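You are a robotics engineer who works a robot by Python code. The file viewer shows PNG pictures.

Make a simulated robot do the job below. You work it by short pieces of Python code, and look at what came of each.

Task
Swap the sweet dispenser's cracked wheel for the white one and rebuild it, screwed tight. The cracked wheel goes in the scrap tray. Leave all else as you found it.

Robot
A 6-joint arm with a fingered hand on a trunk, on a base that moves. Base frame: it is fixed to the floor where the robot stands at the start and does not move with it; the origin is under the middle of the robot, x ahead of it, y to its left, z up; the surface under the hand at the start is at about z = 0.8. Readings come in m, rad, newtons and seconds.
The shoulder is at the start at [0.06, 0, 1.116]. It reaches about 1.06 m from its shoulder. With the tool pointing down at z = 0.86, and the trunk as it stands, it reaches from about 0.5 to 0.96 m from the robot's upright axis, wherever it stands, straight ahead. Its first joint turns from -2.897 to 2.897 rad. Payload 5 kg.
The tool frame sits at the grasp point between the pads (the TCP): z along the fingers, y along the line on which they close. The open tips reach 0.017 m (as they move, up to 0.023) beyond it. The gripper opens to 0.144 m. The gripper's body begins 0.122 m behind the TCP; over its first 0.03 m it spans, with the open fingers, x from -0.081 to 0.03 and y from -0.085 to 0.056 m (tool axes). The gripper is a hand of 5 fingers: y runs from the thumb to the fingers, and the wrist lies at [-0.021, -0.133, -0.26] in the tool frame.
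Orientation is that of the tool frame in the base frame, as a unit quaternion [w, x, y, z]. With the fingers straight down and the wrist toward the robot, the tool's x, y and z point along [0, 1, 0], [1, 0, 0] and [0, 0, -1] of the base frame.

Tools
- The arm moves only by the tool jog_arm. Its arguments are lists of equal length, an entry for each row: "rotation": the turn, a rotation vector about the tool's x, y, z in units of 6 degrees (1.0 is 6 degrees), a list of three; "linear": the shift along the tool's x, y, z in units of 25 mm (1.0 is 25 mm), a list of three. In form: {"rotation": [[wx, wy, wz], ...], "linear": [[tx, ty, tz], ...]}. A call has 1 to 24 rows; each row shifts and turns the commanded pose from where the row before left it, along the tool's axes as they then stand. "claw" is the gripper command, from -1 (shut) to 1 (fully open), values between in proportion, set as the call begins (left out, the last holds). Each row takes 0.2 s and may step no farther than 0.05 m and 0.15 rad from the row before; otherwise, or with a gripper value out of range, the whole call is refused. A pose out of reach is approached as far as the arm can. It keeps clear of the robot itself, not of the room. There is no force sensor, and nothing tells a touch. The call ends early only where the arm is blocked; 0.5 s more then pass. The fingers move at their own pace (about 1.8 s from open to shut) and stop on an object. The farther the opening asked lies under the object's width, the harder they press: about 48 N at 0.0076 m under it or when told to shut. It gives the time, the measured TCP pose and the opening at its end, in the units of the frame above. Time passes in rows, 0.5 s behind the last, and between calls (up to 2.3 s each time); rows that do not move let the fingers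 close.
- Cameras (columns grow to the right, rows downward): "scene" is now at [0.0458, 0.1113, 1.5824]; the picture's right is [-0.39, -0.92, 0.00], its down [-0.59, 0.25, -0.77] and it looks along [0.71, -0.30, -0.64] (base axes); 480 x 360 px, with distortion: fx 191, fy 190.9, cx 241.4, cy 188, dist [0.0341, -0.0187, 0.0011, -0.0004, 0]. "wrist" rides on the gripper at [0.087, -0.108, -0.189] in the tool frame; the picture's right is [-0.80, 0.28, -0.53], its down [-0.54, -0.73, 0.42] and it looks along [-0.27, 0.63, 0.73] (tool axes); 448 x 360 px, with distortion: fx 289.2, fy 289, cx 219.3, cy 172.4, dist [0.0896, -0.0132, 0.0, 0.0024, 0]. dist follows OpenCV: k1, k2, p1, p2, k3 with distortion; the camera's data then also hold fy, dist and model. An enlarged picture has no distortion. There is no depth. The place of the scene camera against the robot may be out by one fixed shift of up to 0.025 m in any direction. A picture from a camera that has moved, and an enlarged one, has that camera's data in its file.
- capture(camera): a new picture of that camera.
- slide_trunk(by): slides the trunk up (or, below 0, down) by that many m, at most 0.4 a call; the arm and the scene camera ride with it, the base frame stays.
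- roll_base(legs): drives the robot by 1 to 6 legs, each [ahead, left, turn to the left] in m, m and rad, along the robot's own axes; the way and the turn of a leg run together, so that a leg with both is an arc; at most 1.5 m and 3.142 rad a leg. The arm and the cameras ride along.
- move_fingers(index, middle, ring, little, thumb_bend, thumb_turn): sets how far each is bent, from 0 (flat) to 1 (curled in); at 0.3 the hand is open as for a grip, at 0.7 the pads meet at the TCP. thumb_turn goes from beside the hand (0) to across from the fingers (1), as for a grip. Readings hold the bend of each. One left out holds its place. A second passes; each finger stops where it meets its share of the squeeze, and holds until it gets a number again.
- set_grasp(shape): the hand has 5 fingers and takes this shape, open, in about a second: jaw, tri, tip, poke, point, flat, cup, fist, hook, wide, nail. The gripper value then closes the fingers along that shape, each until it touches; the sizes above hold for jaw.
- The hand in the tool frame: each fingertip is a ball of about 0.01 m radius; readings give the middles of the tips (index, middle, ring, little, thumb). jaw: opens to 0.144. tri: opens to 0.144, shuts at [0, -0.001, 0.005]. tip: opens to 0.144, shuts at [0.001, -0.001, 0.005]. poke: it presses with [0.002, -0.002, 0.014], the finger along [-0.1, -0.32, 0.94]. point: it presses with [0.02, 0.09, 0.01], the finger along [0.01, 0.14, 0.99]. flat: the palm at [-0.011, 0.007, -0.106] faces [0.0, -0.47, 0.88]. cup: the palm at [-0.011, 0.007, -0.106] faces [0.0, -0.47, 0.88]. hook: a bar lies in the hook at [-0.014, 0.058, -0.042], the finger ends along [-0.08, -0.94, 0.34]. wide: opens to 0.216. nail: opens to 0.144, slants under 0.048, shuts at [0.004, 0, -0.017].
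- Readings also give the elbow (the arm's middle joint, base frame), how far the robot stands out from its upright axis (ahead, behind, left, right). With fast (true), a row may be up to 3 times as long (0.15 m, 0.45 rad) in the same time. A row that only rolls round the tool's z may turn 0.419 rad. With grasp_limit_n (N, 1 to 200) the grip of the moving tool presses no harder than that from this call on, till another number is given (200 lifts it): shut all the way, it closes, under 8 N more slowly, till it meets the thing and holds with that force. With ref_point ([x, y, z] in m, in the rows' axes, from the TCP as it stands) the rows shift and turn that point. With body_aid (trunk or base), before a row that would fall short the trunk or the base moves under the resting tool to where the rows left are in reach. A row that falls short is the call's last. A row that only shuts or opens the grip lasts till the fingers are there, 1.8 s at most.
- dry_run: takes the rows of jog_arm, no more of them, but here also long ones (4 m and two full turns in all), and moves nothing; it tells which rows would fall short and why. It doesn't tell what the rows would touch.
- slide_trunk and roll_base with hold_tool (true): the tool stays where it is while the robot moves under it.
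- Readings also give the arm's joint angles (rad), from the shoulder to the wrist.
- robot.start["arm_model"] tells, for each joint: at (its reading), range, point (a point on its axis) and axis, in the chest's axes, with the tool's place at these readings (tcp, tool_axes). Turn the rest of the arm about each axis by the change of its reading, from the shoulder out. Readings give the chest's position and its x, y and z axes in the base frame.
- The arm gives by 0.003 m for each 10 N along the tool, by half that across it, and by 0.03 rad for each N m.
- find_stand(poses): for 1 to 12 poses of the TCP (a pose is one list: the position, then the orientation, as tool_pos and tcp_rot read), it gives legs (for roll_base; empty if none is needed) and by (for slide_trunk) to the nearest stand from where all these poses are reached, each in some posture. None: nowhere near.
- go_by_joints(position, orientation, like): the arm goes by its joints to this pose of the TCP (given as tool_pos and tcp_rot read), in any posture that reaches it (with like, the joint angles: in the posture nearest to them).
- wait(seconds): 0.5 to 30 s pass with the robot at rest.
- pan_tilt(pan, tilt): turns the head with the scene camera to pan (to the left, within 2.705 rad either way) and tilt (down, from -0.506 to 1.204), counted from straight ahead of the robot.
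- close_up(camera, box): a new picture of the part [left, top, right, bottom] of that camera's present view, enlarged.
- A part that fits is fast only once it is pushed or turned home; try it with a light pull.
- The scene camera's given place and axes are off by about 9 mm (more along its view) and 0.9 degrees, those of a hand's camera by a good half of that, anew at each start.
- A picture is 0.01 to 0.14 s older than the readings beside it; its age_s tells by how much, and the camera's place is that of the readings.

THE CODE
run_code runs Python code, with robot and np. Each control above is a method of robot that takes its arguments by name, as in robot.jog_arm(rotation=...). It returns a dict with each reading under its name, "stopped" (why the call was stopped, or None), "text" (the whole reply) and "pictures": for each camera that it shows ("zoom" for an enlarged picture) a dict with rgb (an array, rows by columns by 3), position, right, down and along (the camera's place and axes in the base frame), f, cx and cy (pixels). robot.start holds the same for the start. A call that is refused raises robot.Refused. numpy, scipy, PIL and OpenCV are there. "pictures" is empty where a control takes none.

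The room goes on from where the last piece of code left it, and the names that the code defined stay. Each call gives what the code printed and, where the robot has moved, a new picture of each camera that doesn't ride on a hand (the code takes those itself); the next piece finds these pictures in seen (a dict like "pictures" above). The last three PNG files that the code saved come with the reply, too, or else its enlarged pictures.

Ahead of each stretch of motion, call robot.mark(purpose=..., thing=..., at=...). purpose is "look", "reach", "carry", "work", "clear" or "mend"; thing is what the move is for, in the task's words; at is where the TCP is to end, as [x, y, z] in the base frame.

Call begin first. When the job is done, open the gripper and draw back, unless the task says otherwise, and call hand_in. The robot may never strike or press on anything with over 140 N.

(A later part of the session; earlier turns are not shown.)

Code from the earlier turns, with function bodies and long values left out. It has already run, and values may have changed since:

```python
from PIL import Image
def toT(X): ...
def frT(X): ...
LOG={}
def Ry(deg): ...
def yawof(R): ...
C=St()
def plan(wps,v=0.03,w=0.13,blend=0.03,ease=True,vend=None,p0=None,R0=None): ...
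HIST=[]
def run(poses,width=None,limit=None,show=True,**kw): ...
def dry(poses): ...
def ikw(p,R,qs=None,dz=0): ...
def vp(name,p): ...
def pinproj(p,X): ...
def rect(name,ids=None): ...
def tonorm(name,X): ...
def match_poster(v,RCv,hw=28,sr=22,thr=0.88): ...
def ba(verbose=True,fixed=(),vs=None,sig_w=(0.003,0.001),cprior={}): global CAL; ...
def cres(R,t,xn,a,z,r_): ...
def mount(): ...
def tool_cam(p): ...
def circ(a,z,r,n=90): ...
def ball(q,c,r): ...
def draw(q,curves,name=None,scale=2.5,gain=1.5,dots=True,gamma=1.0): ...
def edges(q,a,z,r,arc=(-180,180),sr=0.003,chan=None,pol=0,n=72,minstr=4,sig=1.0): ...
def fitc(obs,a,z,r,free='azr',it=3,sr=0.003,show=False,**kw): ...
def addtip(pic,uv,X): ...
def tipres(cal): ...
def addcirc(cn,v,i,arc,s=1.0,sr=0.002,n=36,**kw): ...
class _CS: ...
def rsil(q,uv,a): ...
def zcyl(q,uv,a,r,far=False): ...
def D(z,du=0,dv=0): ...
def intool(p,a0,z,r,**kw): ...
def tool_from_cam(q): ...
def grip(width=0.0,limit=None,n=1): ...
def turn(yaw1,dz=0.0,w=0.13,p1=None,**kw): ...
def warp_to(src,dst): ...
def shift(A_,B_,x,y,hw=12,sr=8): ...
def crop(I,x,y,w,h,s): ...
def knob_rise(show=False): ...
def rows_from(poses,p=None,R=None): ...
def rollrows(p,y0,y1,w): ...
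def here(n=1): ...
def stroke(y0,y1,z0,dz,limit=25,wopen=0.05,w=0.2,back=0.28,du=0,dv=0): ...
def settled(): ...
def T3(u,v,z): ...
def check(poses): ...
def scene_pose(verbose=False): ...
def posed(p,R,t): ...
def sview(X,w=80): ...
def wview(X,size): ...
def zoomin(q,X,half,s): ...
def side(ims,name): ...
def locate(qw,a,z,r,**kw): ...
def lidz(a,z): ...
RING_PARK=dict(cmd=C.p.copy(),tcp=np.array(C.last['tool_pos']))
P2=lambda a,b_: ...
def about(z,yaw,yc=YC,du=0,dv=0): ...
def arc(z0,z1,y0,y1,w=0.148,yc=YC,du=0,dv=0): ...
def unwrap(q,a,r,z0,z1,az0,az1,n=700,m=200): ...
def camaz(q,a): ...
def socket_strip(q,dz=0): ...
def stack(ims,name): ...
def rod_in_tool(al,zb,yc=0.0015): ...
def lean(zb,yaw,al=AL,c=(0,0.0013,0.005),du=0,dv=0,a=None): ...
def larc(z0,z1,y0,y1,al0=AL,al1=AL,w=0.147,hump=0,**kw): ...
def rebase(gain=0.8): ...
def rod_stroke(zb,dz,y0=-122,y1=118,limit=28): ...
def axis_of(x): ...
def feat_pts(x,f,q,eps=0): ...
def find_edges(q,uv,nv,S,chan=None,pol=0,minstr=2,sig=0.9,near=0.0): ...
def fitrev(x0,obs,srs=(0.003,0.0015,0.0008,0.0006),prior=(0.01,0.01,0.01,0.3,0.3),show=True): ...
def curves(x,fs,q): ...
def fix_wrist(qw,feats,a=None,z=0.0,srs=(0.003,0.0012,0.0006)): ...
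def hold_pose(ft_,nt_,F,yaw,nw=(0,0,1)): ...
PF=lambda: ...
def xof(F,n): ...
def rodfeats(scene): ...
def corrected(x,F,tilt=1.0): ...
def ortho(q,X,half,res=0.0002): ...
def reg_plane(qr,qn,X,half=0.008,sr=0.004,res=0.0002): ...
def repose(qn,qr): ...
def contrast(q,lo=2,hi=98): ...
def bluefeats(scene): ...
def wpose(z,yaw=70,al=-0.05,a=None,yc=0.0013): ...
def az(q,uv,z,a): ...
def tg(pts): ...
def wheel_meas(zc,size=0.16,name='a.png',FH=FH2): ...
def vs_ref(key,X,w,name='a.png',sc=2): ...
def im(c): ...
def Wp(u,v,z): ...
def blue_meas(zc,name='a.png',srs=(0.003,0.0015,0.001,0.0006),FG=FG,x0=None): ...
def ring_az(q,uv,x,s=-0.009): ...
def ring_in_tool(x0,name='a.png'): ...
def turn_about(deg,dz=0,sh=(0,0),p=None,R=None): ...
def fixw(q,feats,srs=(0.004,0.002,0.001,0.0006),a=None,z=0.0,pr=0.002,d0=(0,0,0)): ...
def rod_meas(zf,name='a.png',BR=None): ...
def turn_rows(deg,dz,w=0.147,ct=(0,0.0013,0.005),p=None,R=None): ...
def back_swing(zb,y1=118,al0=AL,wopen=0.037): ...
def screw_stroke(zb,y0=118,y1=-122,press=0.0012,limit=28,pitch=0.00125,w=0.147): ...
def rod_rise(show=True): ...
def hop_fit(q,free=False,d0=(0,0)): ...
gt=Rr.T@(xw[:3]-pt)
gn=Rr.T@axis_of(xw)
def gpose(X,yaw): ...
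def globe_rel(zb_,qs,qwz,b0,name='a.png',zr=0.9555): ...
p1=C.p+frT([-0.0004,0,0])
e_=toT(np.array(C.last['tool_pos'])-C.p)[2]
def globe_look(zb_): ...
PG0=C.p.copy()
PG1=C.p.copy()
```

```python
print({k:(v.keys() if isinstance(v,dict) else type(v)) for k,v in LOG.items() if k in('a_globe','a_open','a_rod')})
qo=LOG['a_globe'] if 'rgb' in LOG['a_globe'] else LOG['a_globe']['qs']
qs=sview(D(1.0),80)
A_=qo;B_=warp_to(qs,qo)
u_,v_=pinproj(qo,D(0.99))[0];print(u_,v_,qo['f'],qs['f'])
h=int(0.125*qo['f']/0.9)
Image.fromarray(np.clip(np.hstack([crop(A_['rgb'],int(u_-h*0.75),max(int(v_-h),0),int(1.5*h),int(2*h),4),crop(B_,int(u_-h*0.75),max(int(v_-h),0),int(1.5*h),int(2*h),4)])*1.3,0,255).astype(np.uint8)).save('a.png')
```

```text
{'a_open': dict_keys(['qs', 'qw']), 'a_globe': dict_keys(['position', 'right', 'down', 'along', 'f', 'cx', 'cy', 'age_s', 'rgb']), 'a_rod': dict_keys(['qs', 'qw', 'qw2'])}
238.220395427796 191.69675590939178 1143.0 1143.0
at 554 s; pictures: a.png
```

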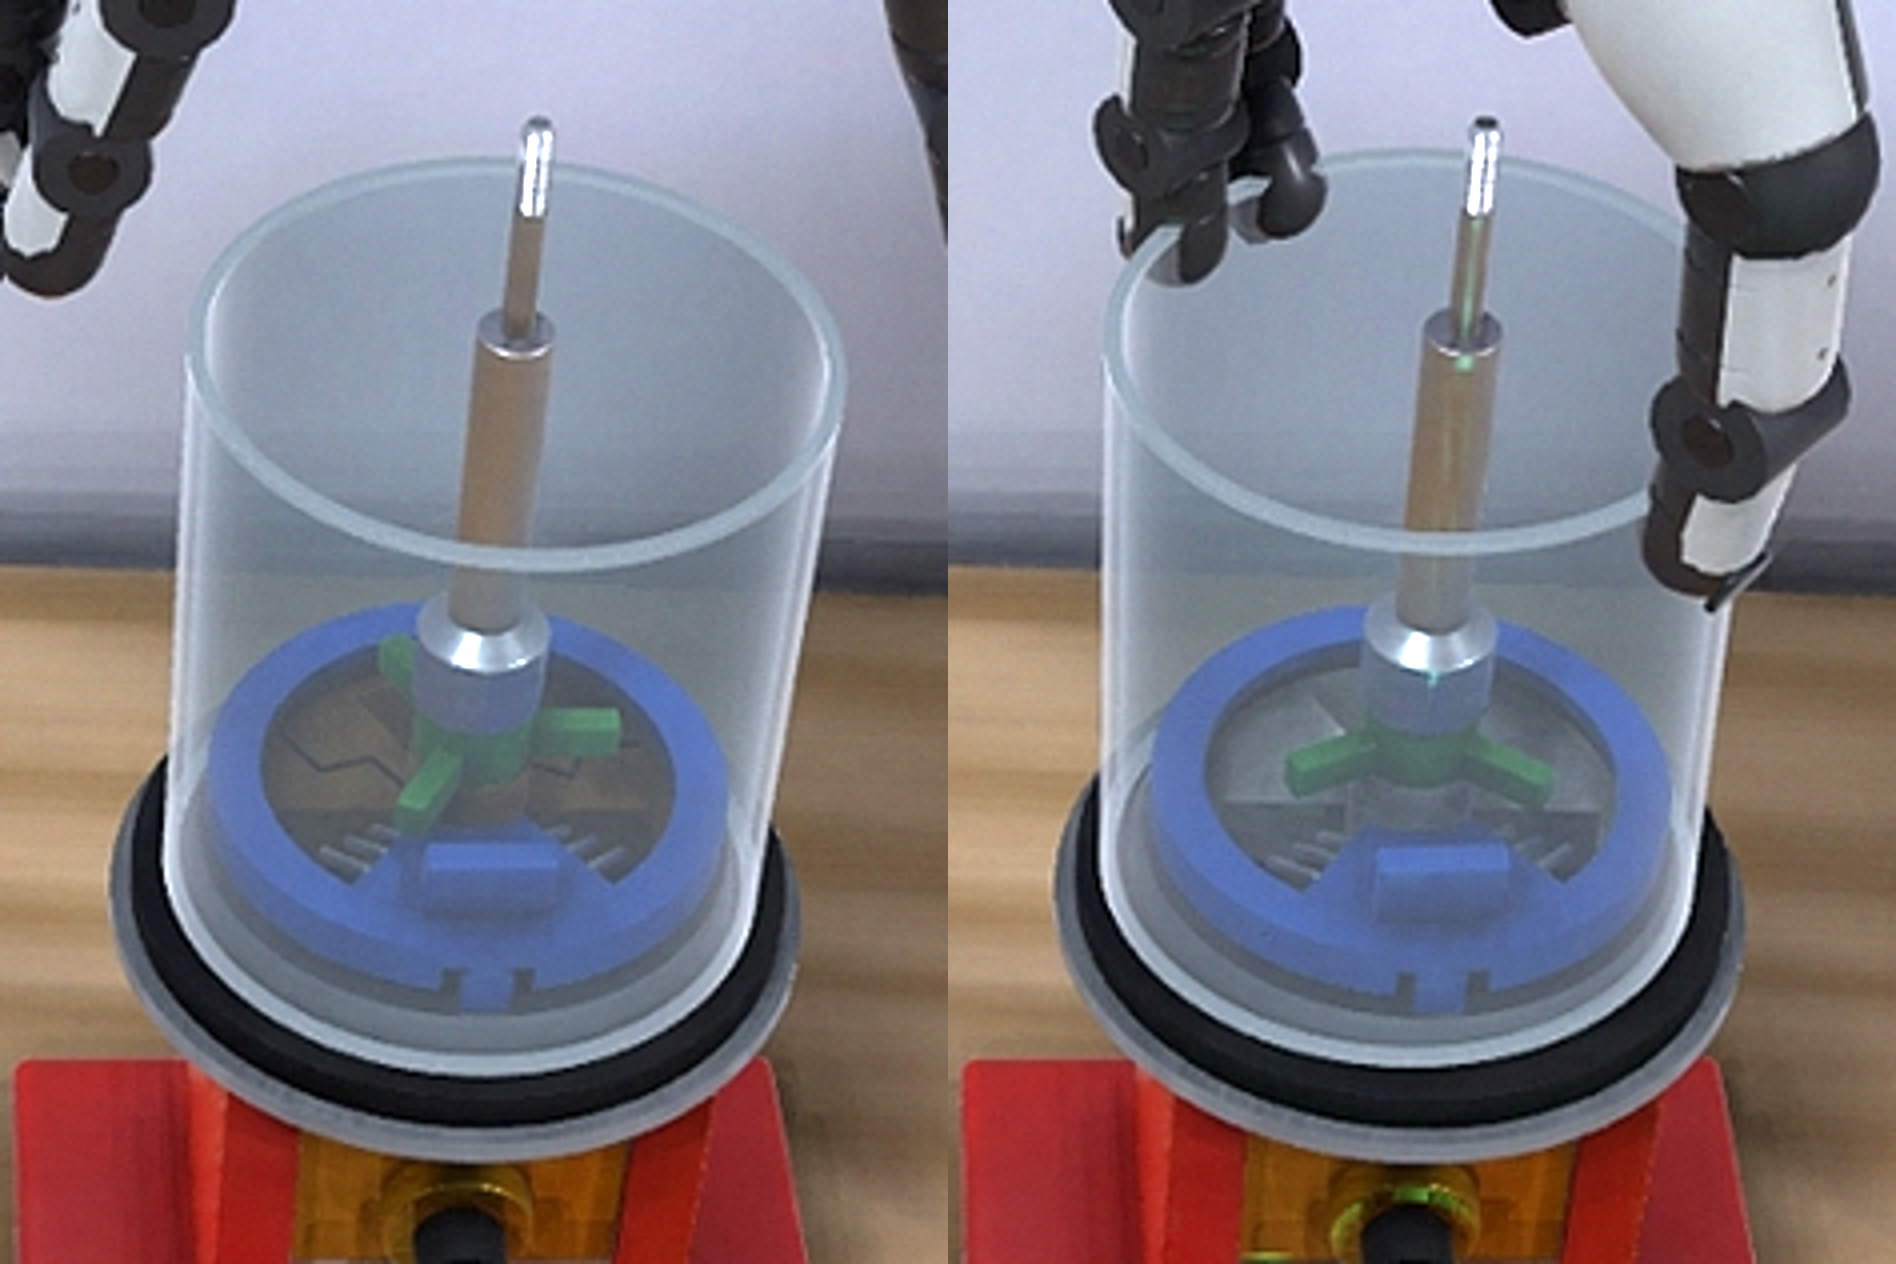

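```python
print(C.last['fingertips'])
robot.mark(purpose='carry',thing='globe',at=list(map(float,D(1.052))))
run([(C.p+frT([-0.001,-0.0012,0]),C.R.copy()),(C.p+frT([-0.002,-0.0022,-0.001]),C.R.copy())],width=0.0,limit=18);settled();print(C.last['fingertips'])
def cmp_globe(name='a.png',ref=qo):
    qs=sview(D(1.0),80);B_=warp_to(qs,ref)
    Image.fromarray(np.clip(np.hstack([crop(ref['rgb'],int(u_-h*0.75),max(int(v_-h),0),int(1.5*h),int(2*h),4),crop(B_,int(u_-h*0.75),max(int(v_-h),0),int(1.5*h),int(2*h),4)])*1.3,0,255).astype(np.uint8)).save(name)
    return qs
qs=cmp_globe()
gso=[('c',0,0.058,[(-110,55)],dict(minstr=1.2,step=4)),('c',0,0.0546,[(-110,55)],dict(minstr=1.2,step=4)),('c',-0.1275,0.058,(-75,75),dict(chan=(1,1,1),pol=-1,minstr=2,step=4))]
xo=fitrev(np.r_[D(1.058,0,-0.001),0,0],[(qo,gso)],srs=(0.0012,0.001,0.0006),prior=(0.01,0.01,0.00002,0.05,0.05))
```

```text
[[0.0107, 0.0635, 0.0064], [-0.0117, 0.0626, 0.0055], [-0.0357, -0.0059, -0.0931], [-0.0513, -0.0083, -0.1002], [-0.0005, -0.058, 0.0055]]
t 555.8 cmdT [0.8792 0.1882 1.0535] yaw 42.0 err mm(T) [-0.3 -1.2  1.9] rot mrad(T) [ 3.8 -4.7  1.6] w 0.1055 bend [0.38, 0.41, 1.0, 1.0, 0.44, 0.99] q [0.045, 0.36, 0.0, 1.599, 0.405, 0.937, -1.391] chestz 1.1156
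settled err mm [-0.2 -0.1  1.4] mrad [ 4.6 -2.5  2.5]
[[0.011, 0.0656, 0.008], [-0.0122, 0.0636, 0.0043], [-0.0357, -0.0059, -0.0931], [-0.0513, -0.0083, -0.1002], [-0.0005, -0.058, 0.0055]]
origin [0.878  0.1895 1.058 ] axis(T) [-0.0095  0.0015  1.    ] sd mm/mrad [0.1 0.1 0.  1.3 1.2] [(17, 0.3), (41, 0.2), (38, 0.17)]
at 556 s; pictures: scene, a.png
```

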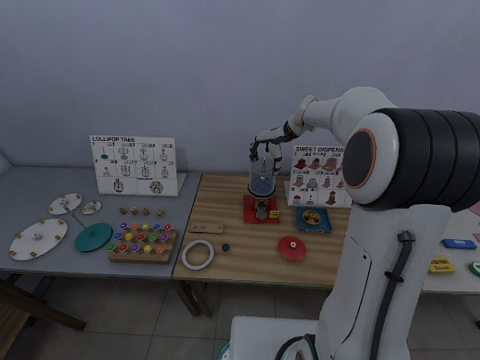

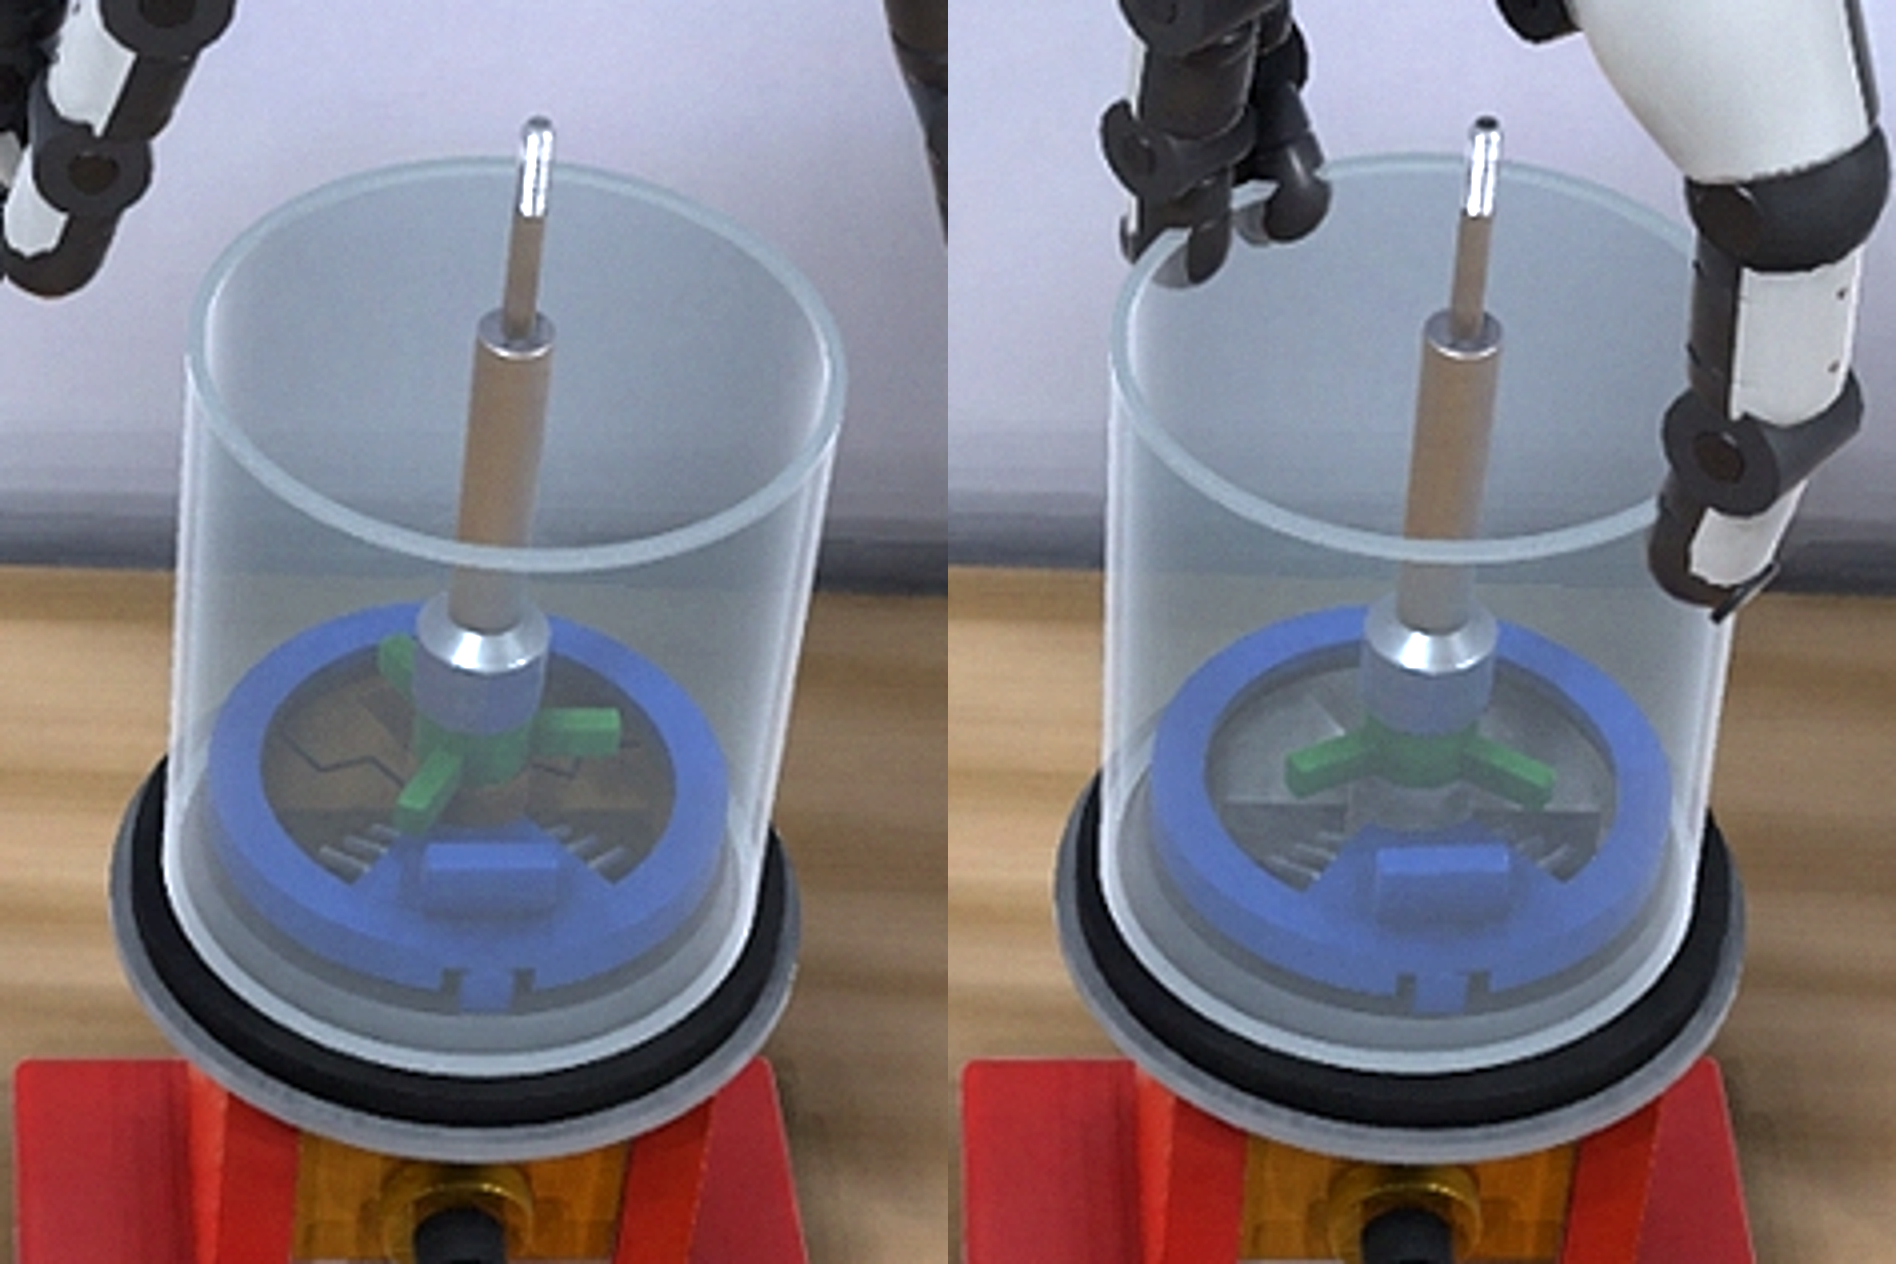

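```python
run([(C.p+frT([0,-0.0018,0.0008]),C.R.copy()),(C.p+frT([0,-0.0036,0.0003]),C.R.copy())]);settled()
robot.mark(purpose='clear',thing='globe',at=list(map(float,D(1.13))))
run([(C.p+frT([0.0,0.001,0]),C.R.copy())]*2,width=0.144);print(C.last['fingertips'])
qs=cmp_globe()
xn=fitrev(np.r_[D(1.058,0,0.0),0,0],[(qs,gso)],srs=(0.0012,0.001,0.0006),prior=(0.01,0.01,0.00002,0.05,0.05))
```

```text
t 556.6 cmdT [0.8792 0.1846 1.0538] yaw 42.0 err mm(T) [ 1.  -0.6 -0. ] rot mrad(T) [ 7.7 -5.6  1.6] w 0.1056 bend [0.38, 0.41, 1.0, 1.0, 0.44, 0.99] q [0.052, 0.36, 0.0, 1.6, 0.41, 0.942, -1.403] chestz 1.1155
settled err mm [-0.9 -0.6  0.3] mrad [ 7.7 -2.1  0.4]
t 562.0 cmdT [0.8792 0.1856 1.0538] yaw 42.0 err mm(T) [-0.  -0.1  0.1] rot mrad(T) [3.1 1.6 0.5] w 0.1378 bend [0.32, 0.3, 0.95, 0.96, 0.33, 0.97] q [0.049, 0.363, 0.0, 1.597, 0.4, 0.942, -1.393] chestz 1.1156
[[0.0124, 0.076, 0.0059], [-0.0115, 0.0818, 0.005], [-0.0346, -0.0103, -0.0795], [-0.051, -0.0102, -0.0876], [-0.0005, -0.0833, 0.0034]]
origin [0.8767 0.1907 1.058 ] axis(T) [-0.0094  0.0028  1.    ] sd mm/mrad [0.1 0.1 0.  1.4 1.2] [(19, 0.56), (38, 0.23), (38, 0.19)]
at 563 s; pictures: scene, a.png
```

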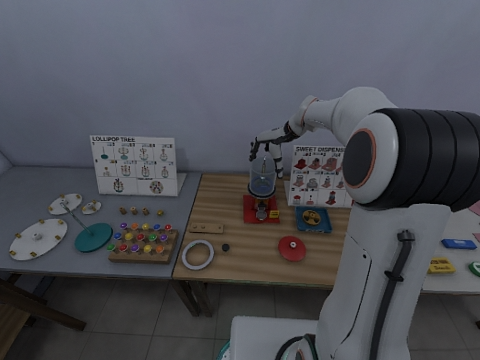

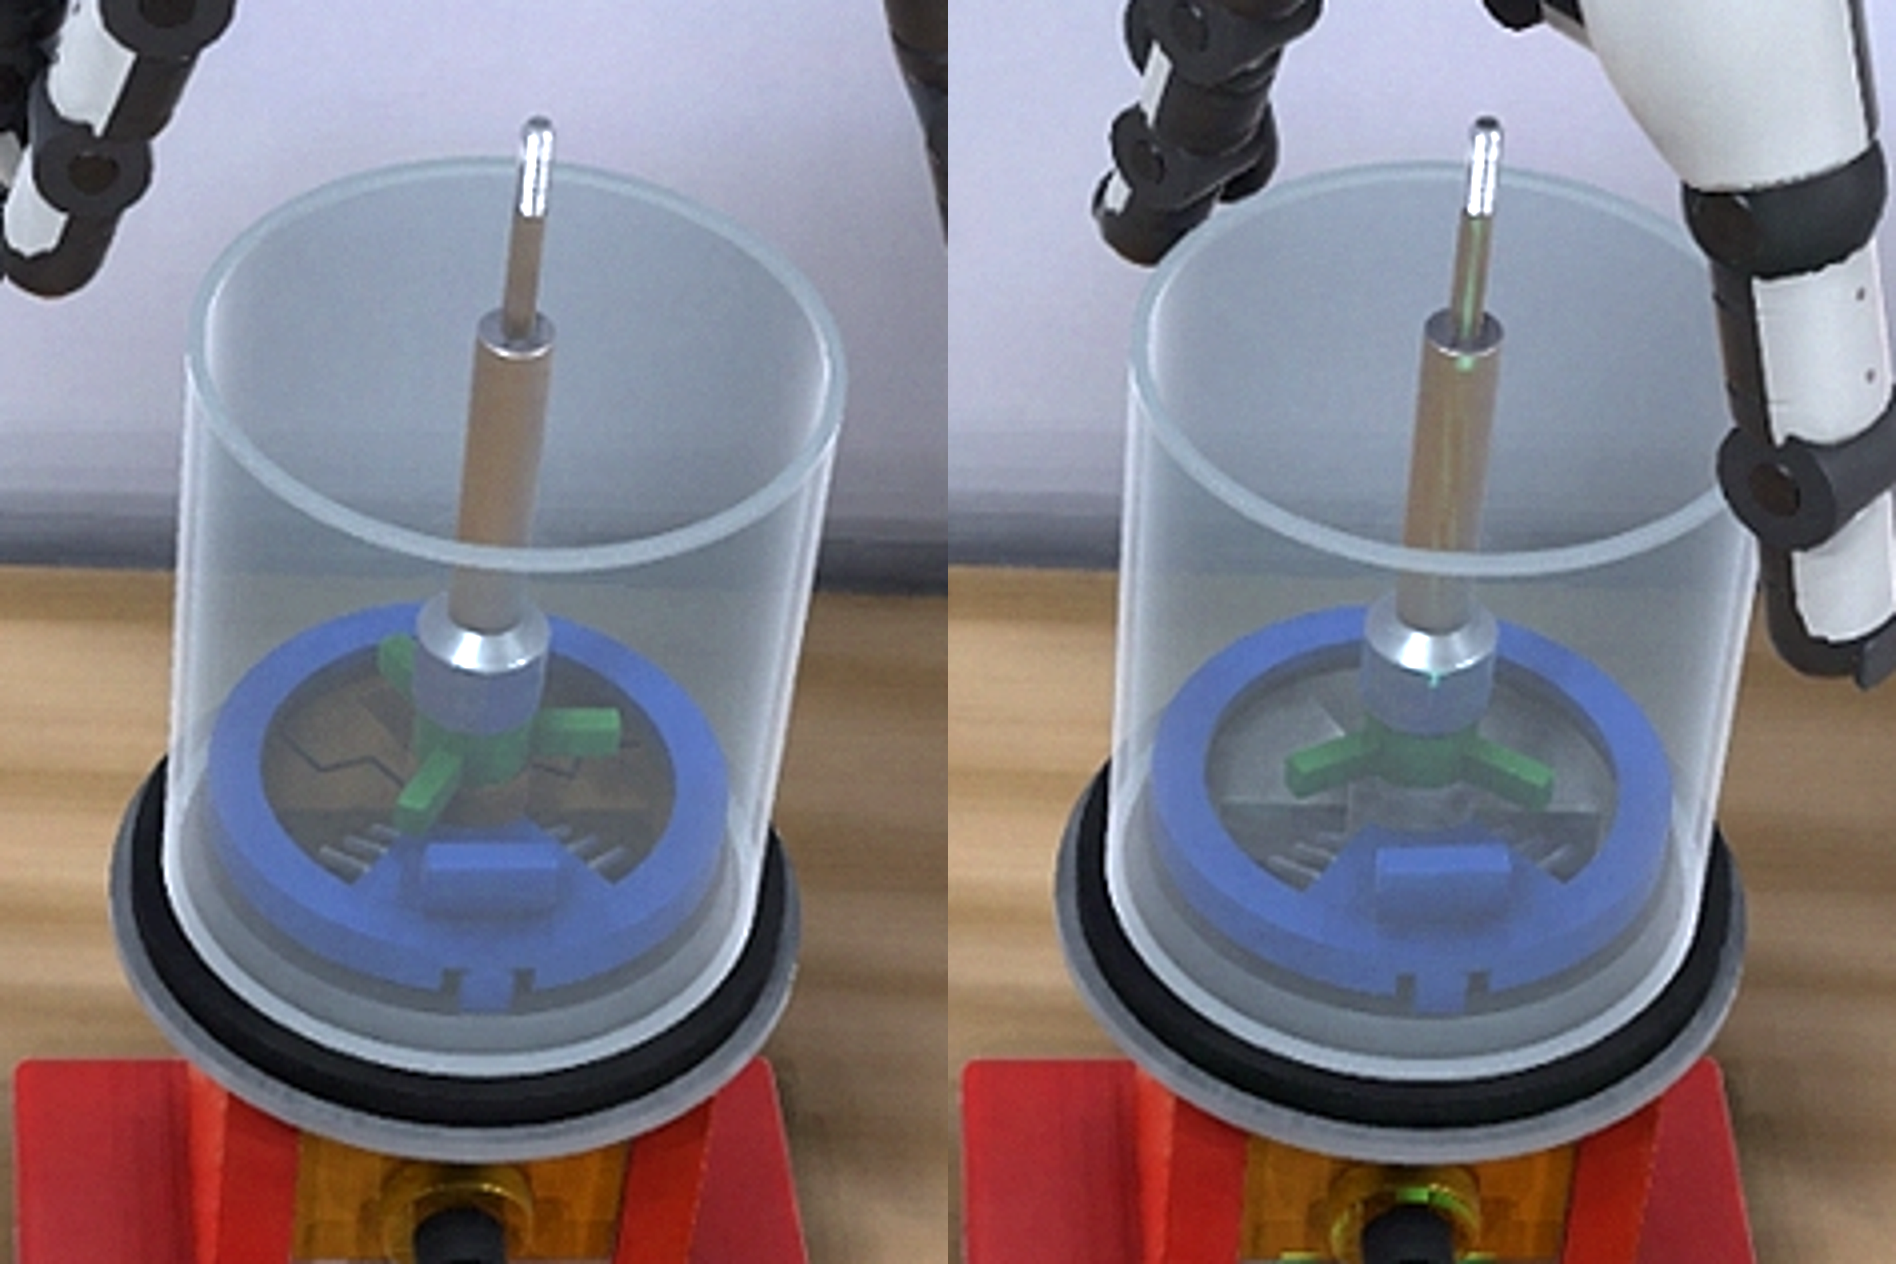

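```python
GL=xn.copy();LOG['b_globe']=qs
print(RING_PARK)
Ra=T3(0.589,0.449,0)[:2]
qr=sview(np.r_[Ra,0.81],90)
tf=[('c',0,0.063,(-180,180),dict(minstr=1.5,step=5)),('c',0,0.051,(-180,180),dict(minstr=1.5,step=5))]
xr=fitrev(np.r_[Ra,0.815,0,0],[(qr,tf)],srs=(0.004,0.002,0.001,0.0006),prior=(0.01,0.01,0.00002,0.0001,0.0001))
draw(qr,curves(xr,tf,qr)+[ball(qr,np.r_[xr[:2],0.811]+Ry(58)@np.array(f),0.01) for f in ((0.012,0.081,0),(-0.012,0.082,0),(0,-0.083,0))],'a.png',scale=3,gain=1.6,gamma=0.8)
for yw in (50,58,65,72,80,90):
    qq=np.array([-0.4,0.3,0,2.2,1.0,0.6,-2.2])
    o_=[ikw(np.r_[xr[:2],z_],Ry(yw),qq) for z_ in (0.90,0.8166)];print(yw,[(np.round(a,2).tolist(),round(float(e),4)) for a,e in o_])
for h_ in HIST:
    if 125<h_[2]['t']<152: 
        print(h_[2]['t'],toT(h_[0]),round(yawof(h_[1]),1),h_[2]['width'],np.round(toT(np.array(h_[2]['tool_pos'])-h_[0])*1e3,1),np.round(h_[2]['fingertips'][:2]+h_[2]['fingertips'][4:],4).tolist())
```

```text
{'cmd': array([0.7158, 0.182 , 0.8166]), 'tcp': array([0.7181, 0.1815, 0.819 ])}
origin [0.5907 0.4497 0.815 ] axis(T) [-0. -0.  1.] sd mm/mrad [0.  0.  0.  0.1 0.1] [(72, 0.11), (72, 0.18)]
50 [([-0.69, 0.13, 0.0, 2.36, 1.37, 0.13, -1.58], 0.0), ([-0.69, 0.36, 0.0, 2.36, 2.59, 0.27, -2.89], 0.0)]
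58 [([-0.64, 0.15, 0.0, 2.33, 1.29, 0.26, -1.71], 0.0), ([-0.64, 0.37, 0.0, 2.33, 2.16, 0.32, -2.64], 0.0)]
65 [([-0.61, 0.17, 0.0, 2.3, 1.2, 0.37, -1.8], 0.0), ([-0.61, 0.38, 0.0, 2.31, 1.86, 0.38, -2.5], 0.0)]
72 [([-0.58, 0.19, 0.0, 2.27, 1.11, 0.48, -1.89], 0.0), ([-0.58, 0.4, 0.0, 2.27, 1.61, 0.45, -2.43], 0.0)]
80 [([-0.55, 0.23, 0.0, 2.22, 1.0, 0.6, -1.98], 0.0), ([-0.55, 0.43, 0.0, 2.23, 1.39, 0.54, -2.39], 0.0)]
90 [([-0.52, 0.27, 0.0, 2.16, 0.87, 0.74, -2.1], 0.0), ([-0.52, 0.47, 0.0, 2.16, 1.15, 0.66, -2.39], 0.0)]
126.8 [0.8779 0.1903 1.095 ] 90.0 0.1374 [0.8 0.9 0.1] [[0.0121, 0.0811, 0.0049], [-0.0121, 0.0824, 0.0044], [0.0005, -0.0829, 0.0028]]
135.6 [0.8774 0.1883 1.064 ] 90.0 0.1374 [-0.1  0.2  1.3] [[0.0121, 0.0811, 0.0049], [-0.0121, 0.0824, 0.0044], [0.0005, -0.0829, 0.0028]]
137.3 [0.8774 0.1883 1.064 ] 90.0 0.1209 [-0.2  0.2  1.5] [[0.0128, 0.071, 0.0061], [-0.012, 0.0712, 0.0064], [0.0001, -0.0676, 0.0045]]
138.5 [0.8774 0.1883 1.07  ] 90.0 0.12 [-0.2 -0.1  0.7] [[0.0121, 0.0689, 0.0062], [-0.012, 0.0712, 0.0064], [0.0001, -0.0676, 0.0045]]
144.2 [0.588 0.447 0.826] 58.0 0.1195 [0.2 1.  2. ] [[0.0121, 0.0689, 0.0062], [-0.012, 0.0712, 0.0064], [-0.0001, -0.0684, 0.0044]]
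145.3 [0.588  0.447  0.8166] 58.0 0.1195 [2.3 0.4 2.4] [[0.0121, 0.0689, 0.0062], [-0.012, 0.0712, 0.0064], [-0.0001, -0.0684, 0.0044]]
147.1 [0.588  0.447  0.8166] 58.0 0.1425 [2.2 0.3 2.6] [[0.0121, 0.0811, 0.0047], [-0.0122, 0.0814, 0.0057], [0.0001, -0.0829, 0.0039]]
151.9 [0.8779 0.1903 1.09  ] 90.0 0.1425 [0.2 0.9 1. ] [[0.0121, 0.0811, 0.0047], [-0.0122, 0.0814, 0.0057], [0.0001, -0.0829, 0.0039]]
at 565 s; pictures: a.png
```

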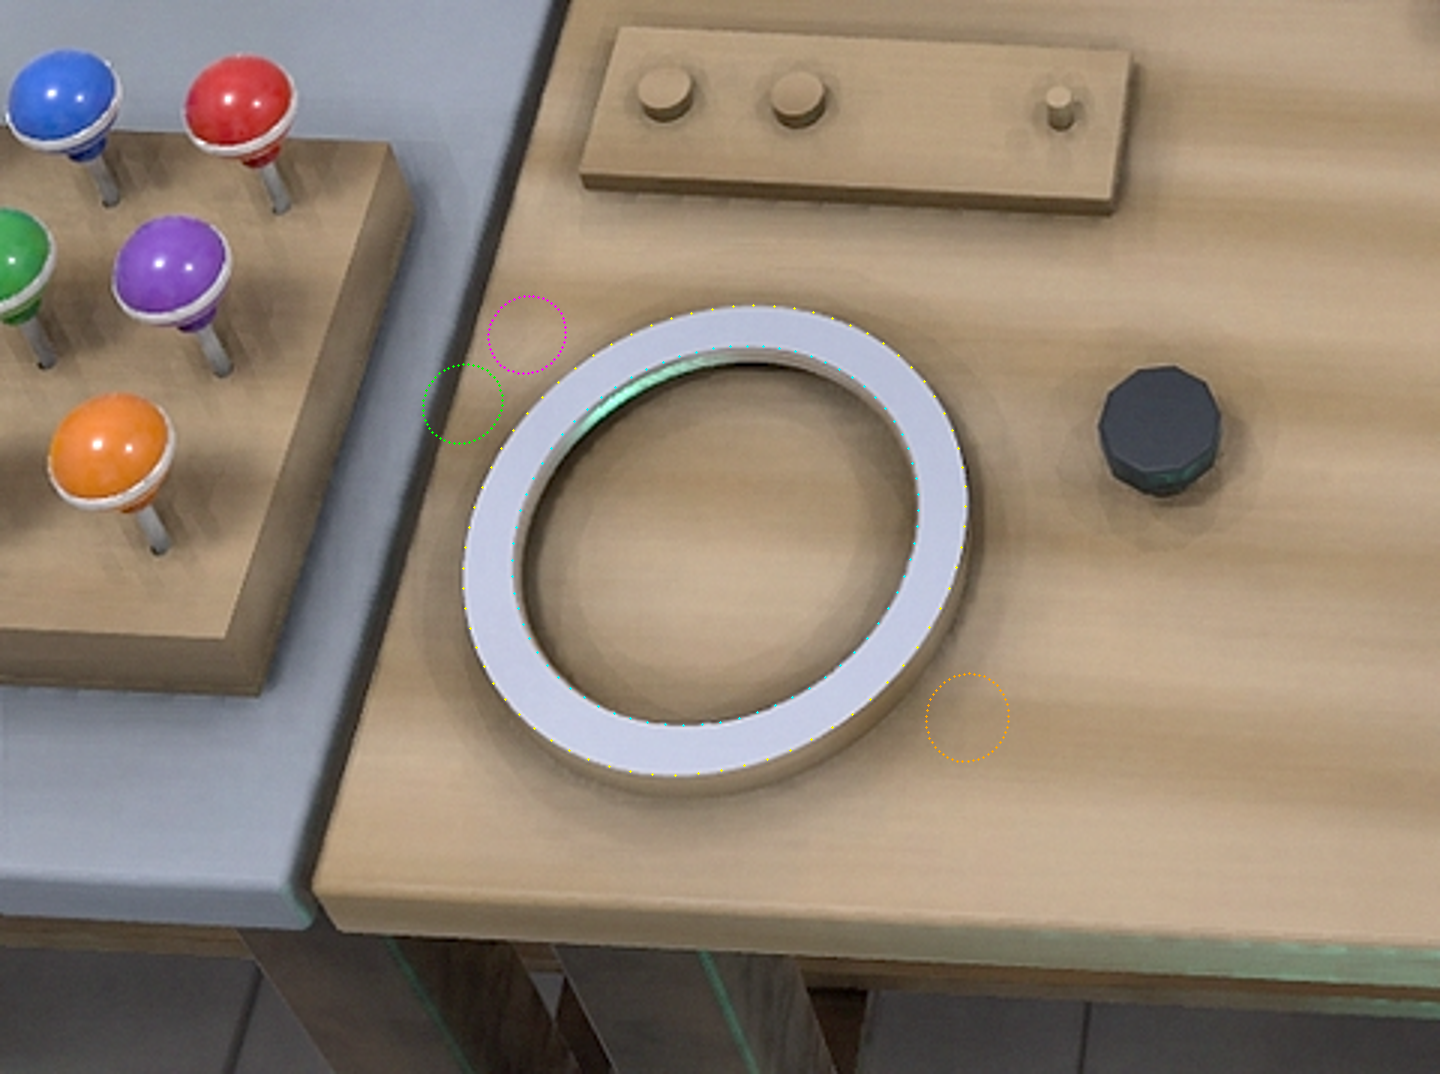

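```python
Ra=xr[:2].copy();Rq=Ry(64);pq=np.r_[Ra,0.845]-Rq@np.array([0,0.0005,0])
robot.mark(purpose='reach',thing='top ring',at=list(map(float,np.r_[pq[:2],0.8175])))
P=plan([(C.p+[0,0,0.095],Ry(45)),(T3(0.70,0.35,1.09),Ry(60)),(pq+[0,0,0.07],Rq),(pq,Rq)],v=0.033,blend=0.03)
check(P);print([tuple(np.round(toT(p_),3).tolist()) for p_,R_ in P])
run(P);scene_pose()
qs=sview(np.r_[Ra,0.82],70);qw=wview(np.r_[Ra,0.815],0.22)
tfw=[('c',0,0.063,(-130,40),dict(minstr=1.5,step=4)),('c',0,0.051,(-150,60),dict(minstr=1.5,step=4))]
xw=fitrev(np.r_[Ra,0.815,0,0],[(qw,tfw)],srs=(0.004,0.002,0.001,0.0006),prior=(0.01,0.01,0.001,0.0001,0.0001))
pt,Rr=settled();h_=Rr.T@(xw[:3]-pt);print(h_,C.last['fingertips'])
side([draw(qs,curves(xr,tf,qs),scale=2,gain=1.6,gamma=0.8),draw(qw,curves(xw,tfw,qw),scale=2,gain=1.6,gamma=0.8)],'a.png')
```

```text
rows 21 ik err 0.0000 lo [-0.61 -0.01  0.    1.46  0.25  0.34 -2.29] hi [ 0.05  0.35  0.    2.32  1.69  1.15 -1.36]
[(0.879, 0.186, 1.07), (0.879, 0.186, 1.103), (0.878, 0.187, 1.133), (0.865, 0.199, 1.143), (0.842, 0.22, 1.137), (0.818, 0.241, 1.129), (0.795, 0.263, 1.121), (0.772, 0.284, 1.113), (0.748, 0.306, 1.106), (0.725, 0.327, 1.098), (0.703, 0.347, 1.087), (0.685, 0.363, 1.066), (0.67, 0.378, 1.041), (0.654, 0.392, 1.016), (0.638, 0.406, 0.991), (0.623, 0.42, 0.966), (0.607, 0.434, 0.941), (0.595, 0.446, 0.915), (0.59, 0.449, 0.884), (0.59, 0.449, 0.856), (0.59, 0.449, 0.845)]
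t 570.8 cmdT [0.5905 0.4492 0.845 ] yaw 64.0 err mm(T) [-0.3 -0.7  0.2] rot mrad(T) [-2.   0.1  5.3] w 0.1378 bend [0.32, 0.3, 0.95, 0.96, 0.33, 0.97] q [-0.609, 0.298, 0.0, 2.32, 1.674, 0.347, -2.278] chestz 1.116
origin [0.5919 0.447  0.8155] axis(T) [-0.  0.  1.] sd mm/mrad [0.1 0.1 0.2 0.1 0.1] [(43, 0.15), (49, 0.28)]
settled err mm [ 0.1 -2.2  0.8] mrad [-2.1  0.4  1.8]
[-0.0012  0.0007  0.0303] [[0.0124, 0.076, 0.0059], [-0.0115, 0.0818, 0.005], [-0.0346, -0.0103, -0.0795], [-0.051, -0.0102, -0.0876], [-0.0005, -0.0833, 0.0034]]
at 575 s; pictures: scene, a.png
```

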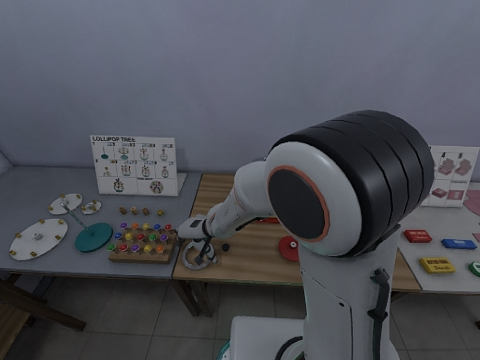

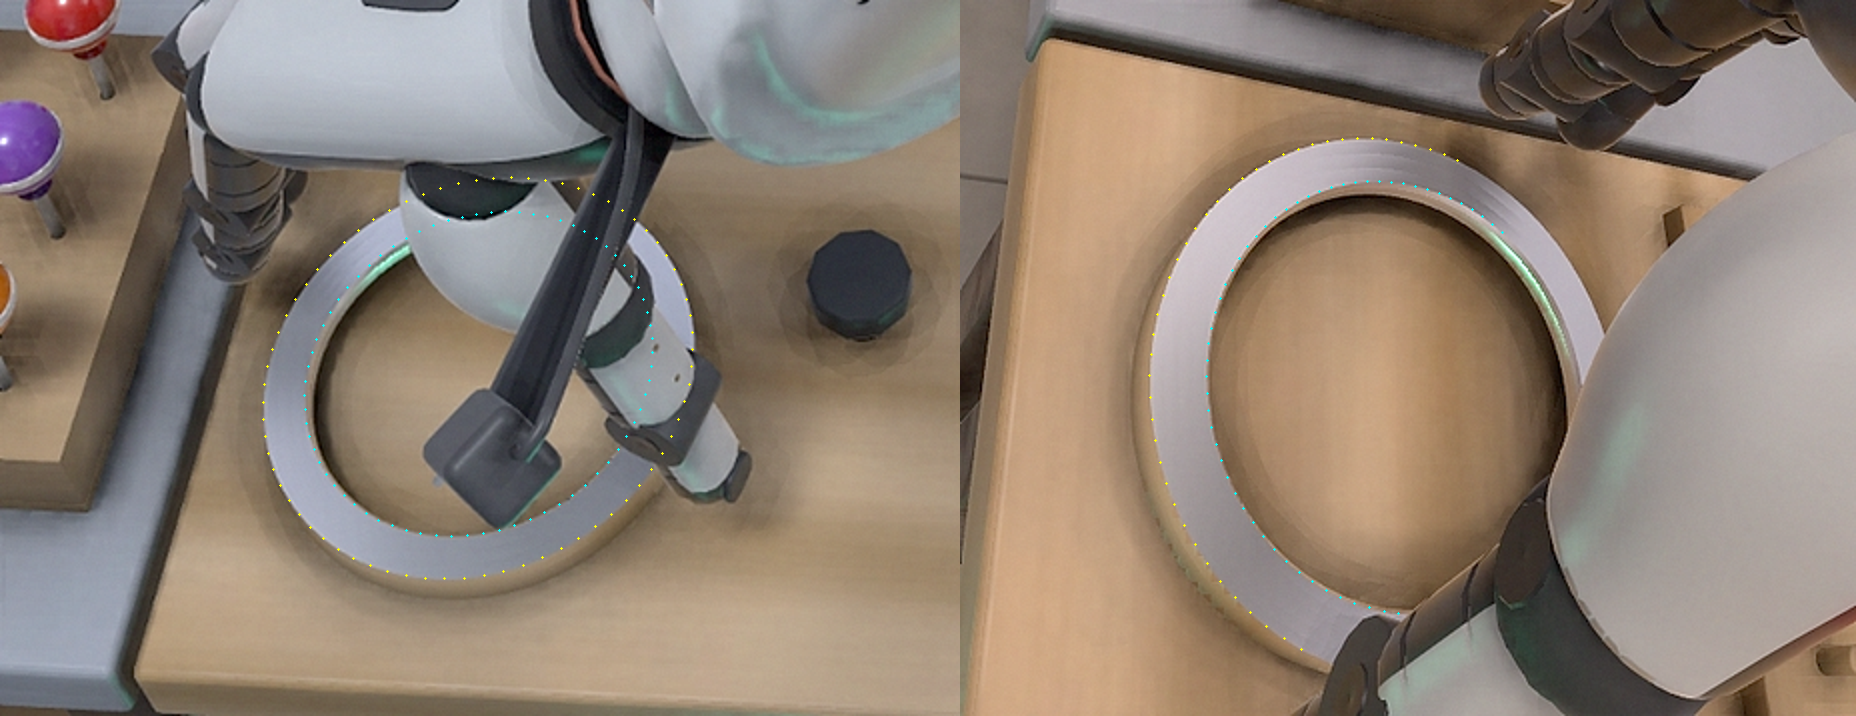

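```python
pg=C.p+C.R@np.array([-0.0006,0.0005,0])-[0,0,0.0272]
run([(C.p+(pg-C.p)*np.array([s1,s1,s2]),C.R.copy()) for s1,s2 in ((0.5,0.2),(1,0.5),(1,0.78),(1,0.94),(1,1))])
run(here(2),width=0.0,limit=16);print(C.last['fingertips'])
qs=sview(np.r_[Ra,0.82],70);qw=wview(np.r_[Ra,0.815],0.22)
tfw=[('c',0,0.063,(-100,30),dict(minstr=1.5,step=4)),('c',0,0.051,(-150,40),dict(minstr=1.5,step=4))]
xw=fitrev(np.r_[Ra,0.815,0,0],[(qw,tfw)],srs=(0.004,0.002,0.001,0.0006),prior=(0.01,0.01,0.001,0.05,0.05))
pt,Rr=settled();h_=Rr.T@(xw[:3]-pt);print(h_)
side([draw(qs,curves(xr,tf,qs),scale=2,gain=1.6,gamma=0.8),draw(qw,curves(xw,tfw,qw),scale=2,gain=1.6,gamma=0.8)],'a.png')
```

```text
t 578.2 cmdT [0.5912 0.4494 0.8178] yaw 64.0 err mm(T) [-1.  -2.2  0.6] rot mrad(T) [-2.   0.1  5.3] w 0.1378 bend [0.32, 0.3, 0.95, 0.96, 0.33, 0.97] q [-0.607, 0.37, 0.0, 2.314, 1.862, 0.37, -2.489] chestz 1.1159
t 579.8 cmdT [0.5912 0.4494 0.8178] yaw 64.0 err mm(T) [-1.3 -1.4  1. ] rot mrad(T) [-4.   0.1  0.9] w 0.1235 bend [0.33, 0.36, 0.96, 0.98, 0.38, 0.98] q [-0.607, 0.37, 0.0, 2.316, 1.866, 0.37, -2.492] chestz 1.116
[[0.012, 0.0718, 0.0071], [-0.0133, 0.0724, 0.0056], [-0.0351, -0.0105, -0.0818], [-0.0508, -0.0112, -0.0911], [0.001, -0.0697, 0.0045]]
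origin [0.5916 0.448  0.8155] axis(T) [-0.0026  0.0088  1.    ] sd mm/mrad [0.3 0.1 0.6 5.3 3.3] [(33, 0.09), (45, 0.13)]
settled err mm [-0.8 -1.6  0.9] mrad [-2.7  0.3  2.3]
[-0.0009  0.0007  0.0032]
at 580 s; pictures: scene, a.png
```

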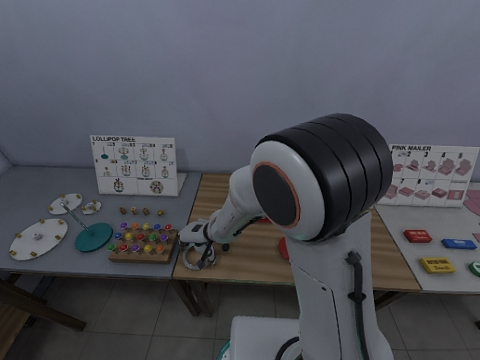

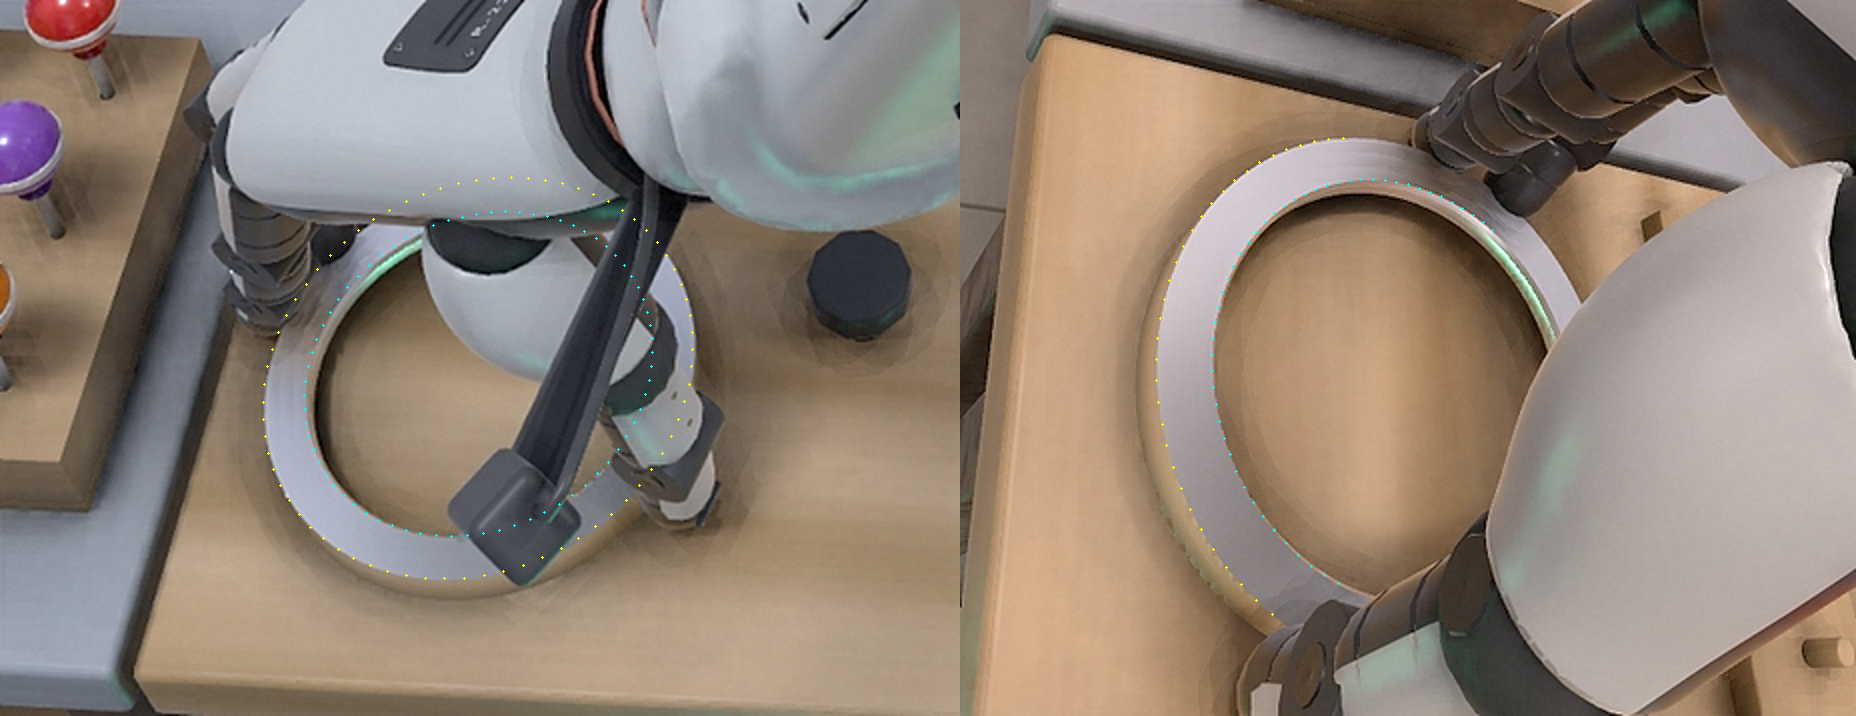

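```python
import inspect
print(tf); print(tfw)
print(C.p, toT(C.p), C.last.keys())
```

```text
[('c', 0, 0.063, (-180, 180), {'minstr': 1.5, 'step': 5}), ('c', 0, 0.051, (-180, 180), {'minstr': 1.5, 'step': 5})]
[('c', 0, 0.063, (-100, 30), {'minstr': 1.5, 'step': 4}), ('c', 0, 0.051, (-150, 40), {'minstr': 1.5, 'step': 4})]
[0.7197 0.183  0.8178] [0.5912 0.4494 0.8178] dict_keys(['stopped', 'text', 't', 'tool_pos', 'tcp_rot', 'width', 'shape', 'bend', 'fingertips', 'joint angles', 'elbow', "joints allow a turn about the tool's z of", 'trunk travel left (down, up)', 'robot x, y, heading', 'stands out', 'chest position', 'chest axes', 'head pan, tilt', 'pictures'])
at 580 s; pictures: none, as the robot has not moved
```

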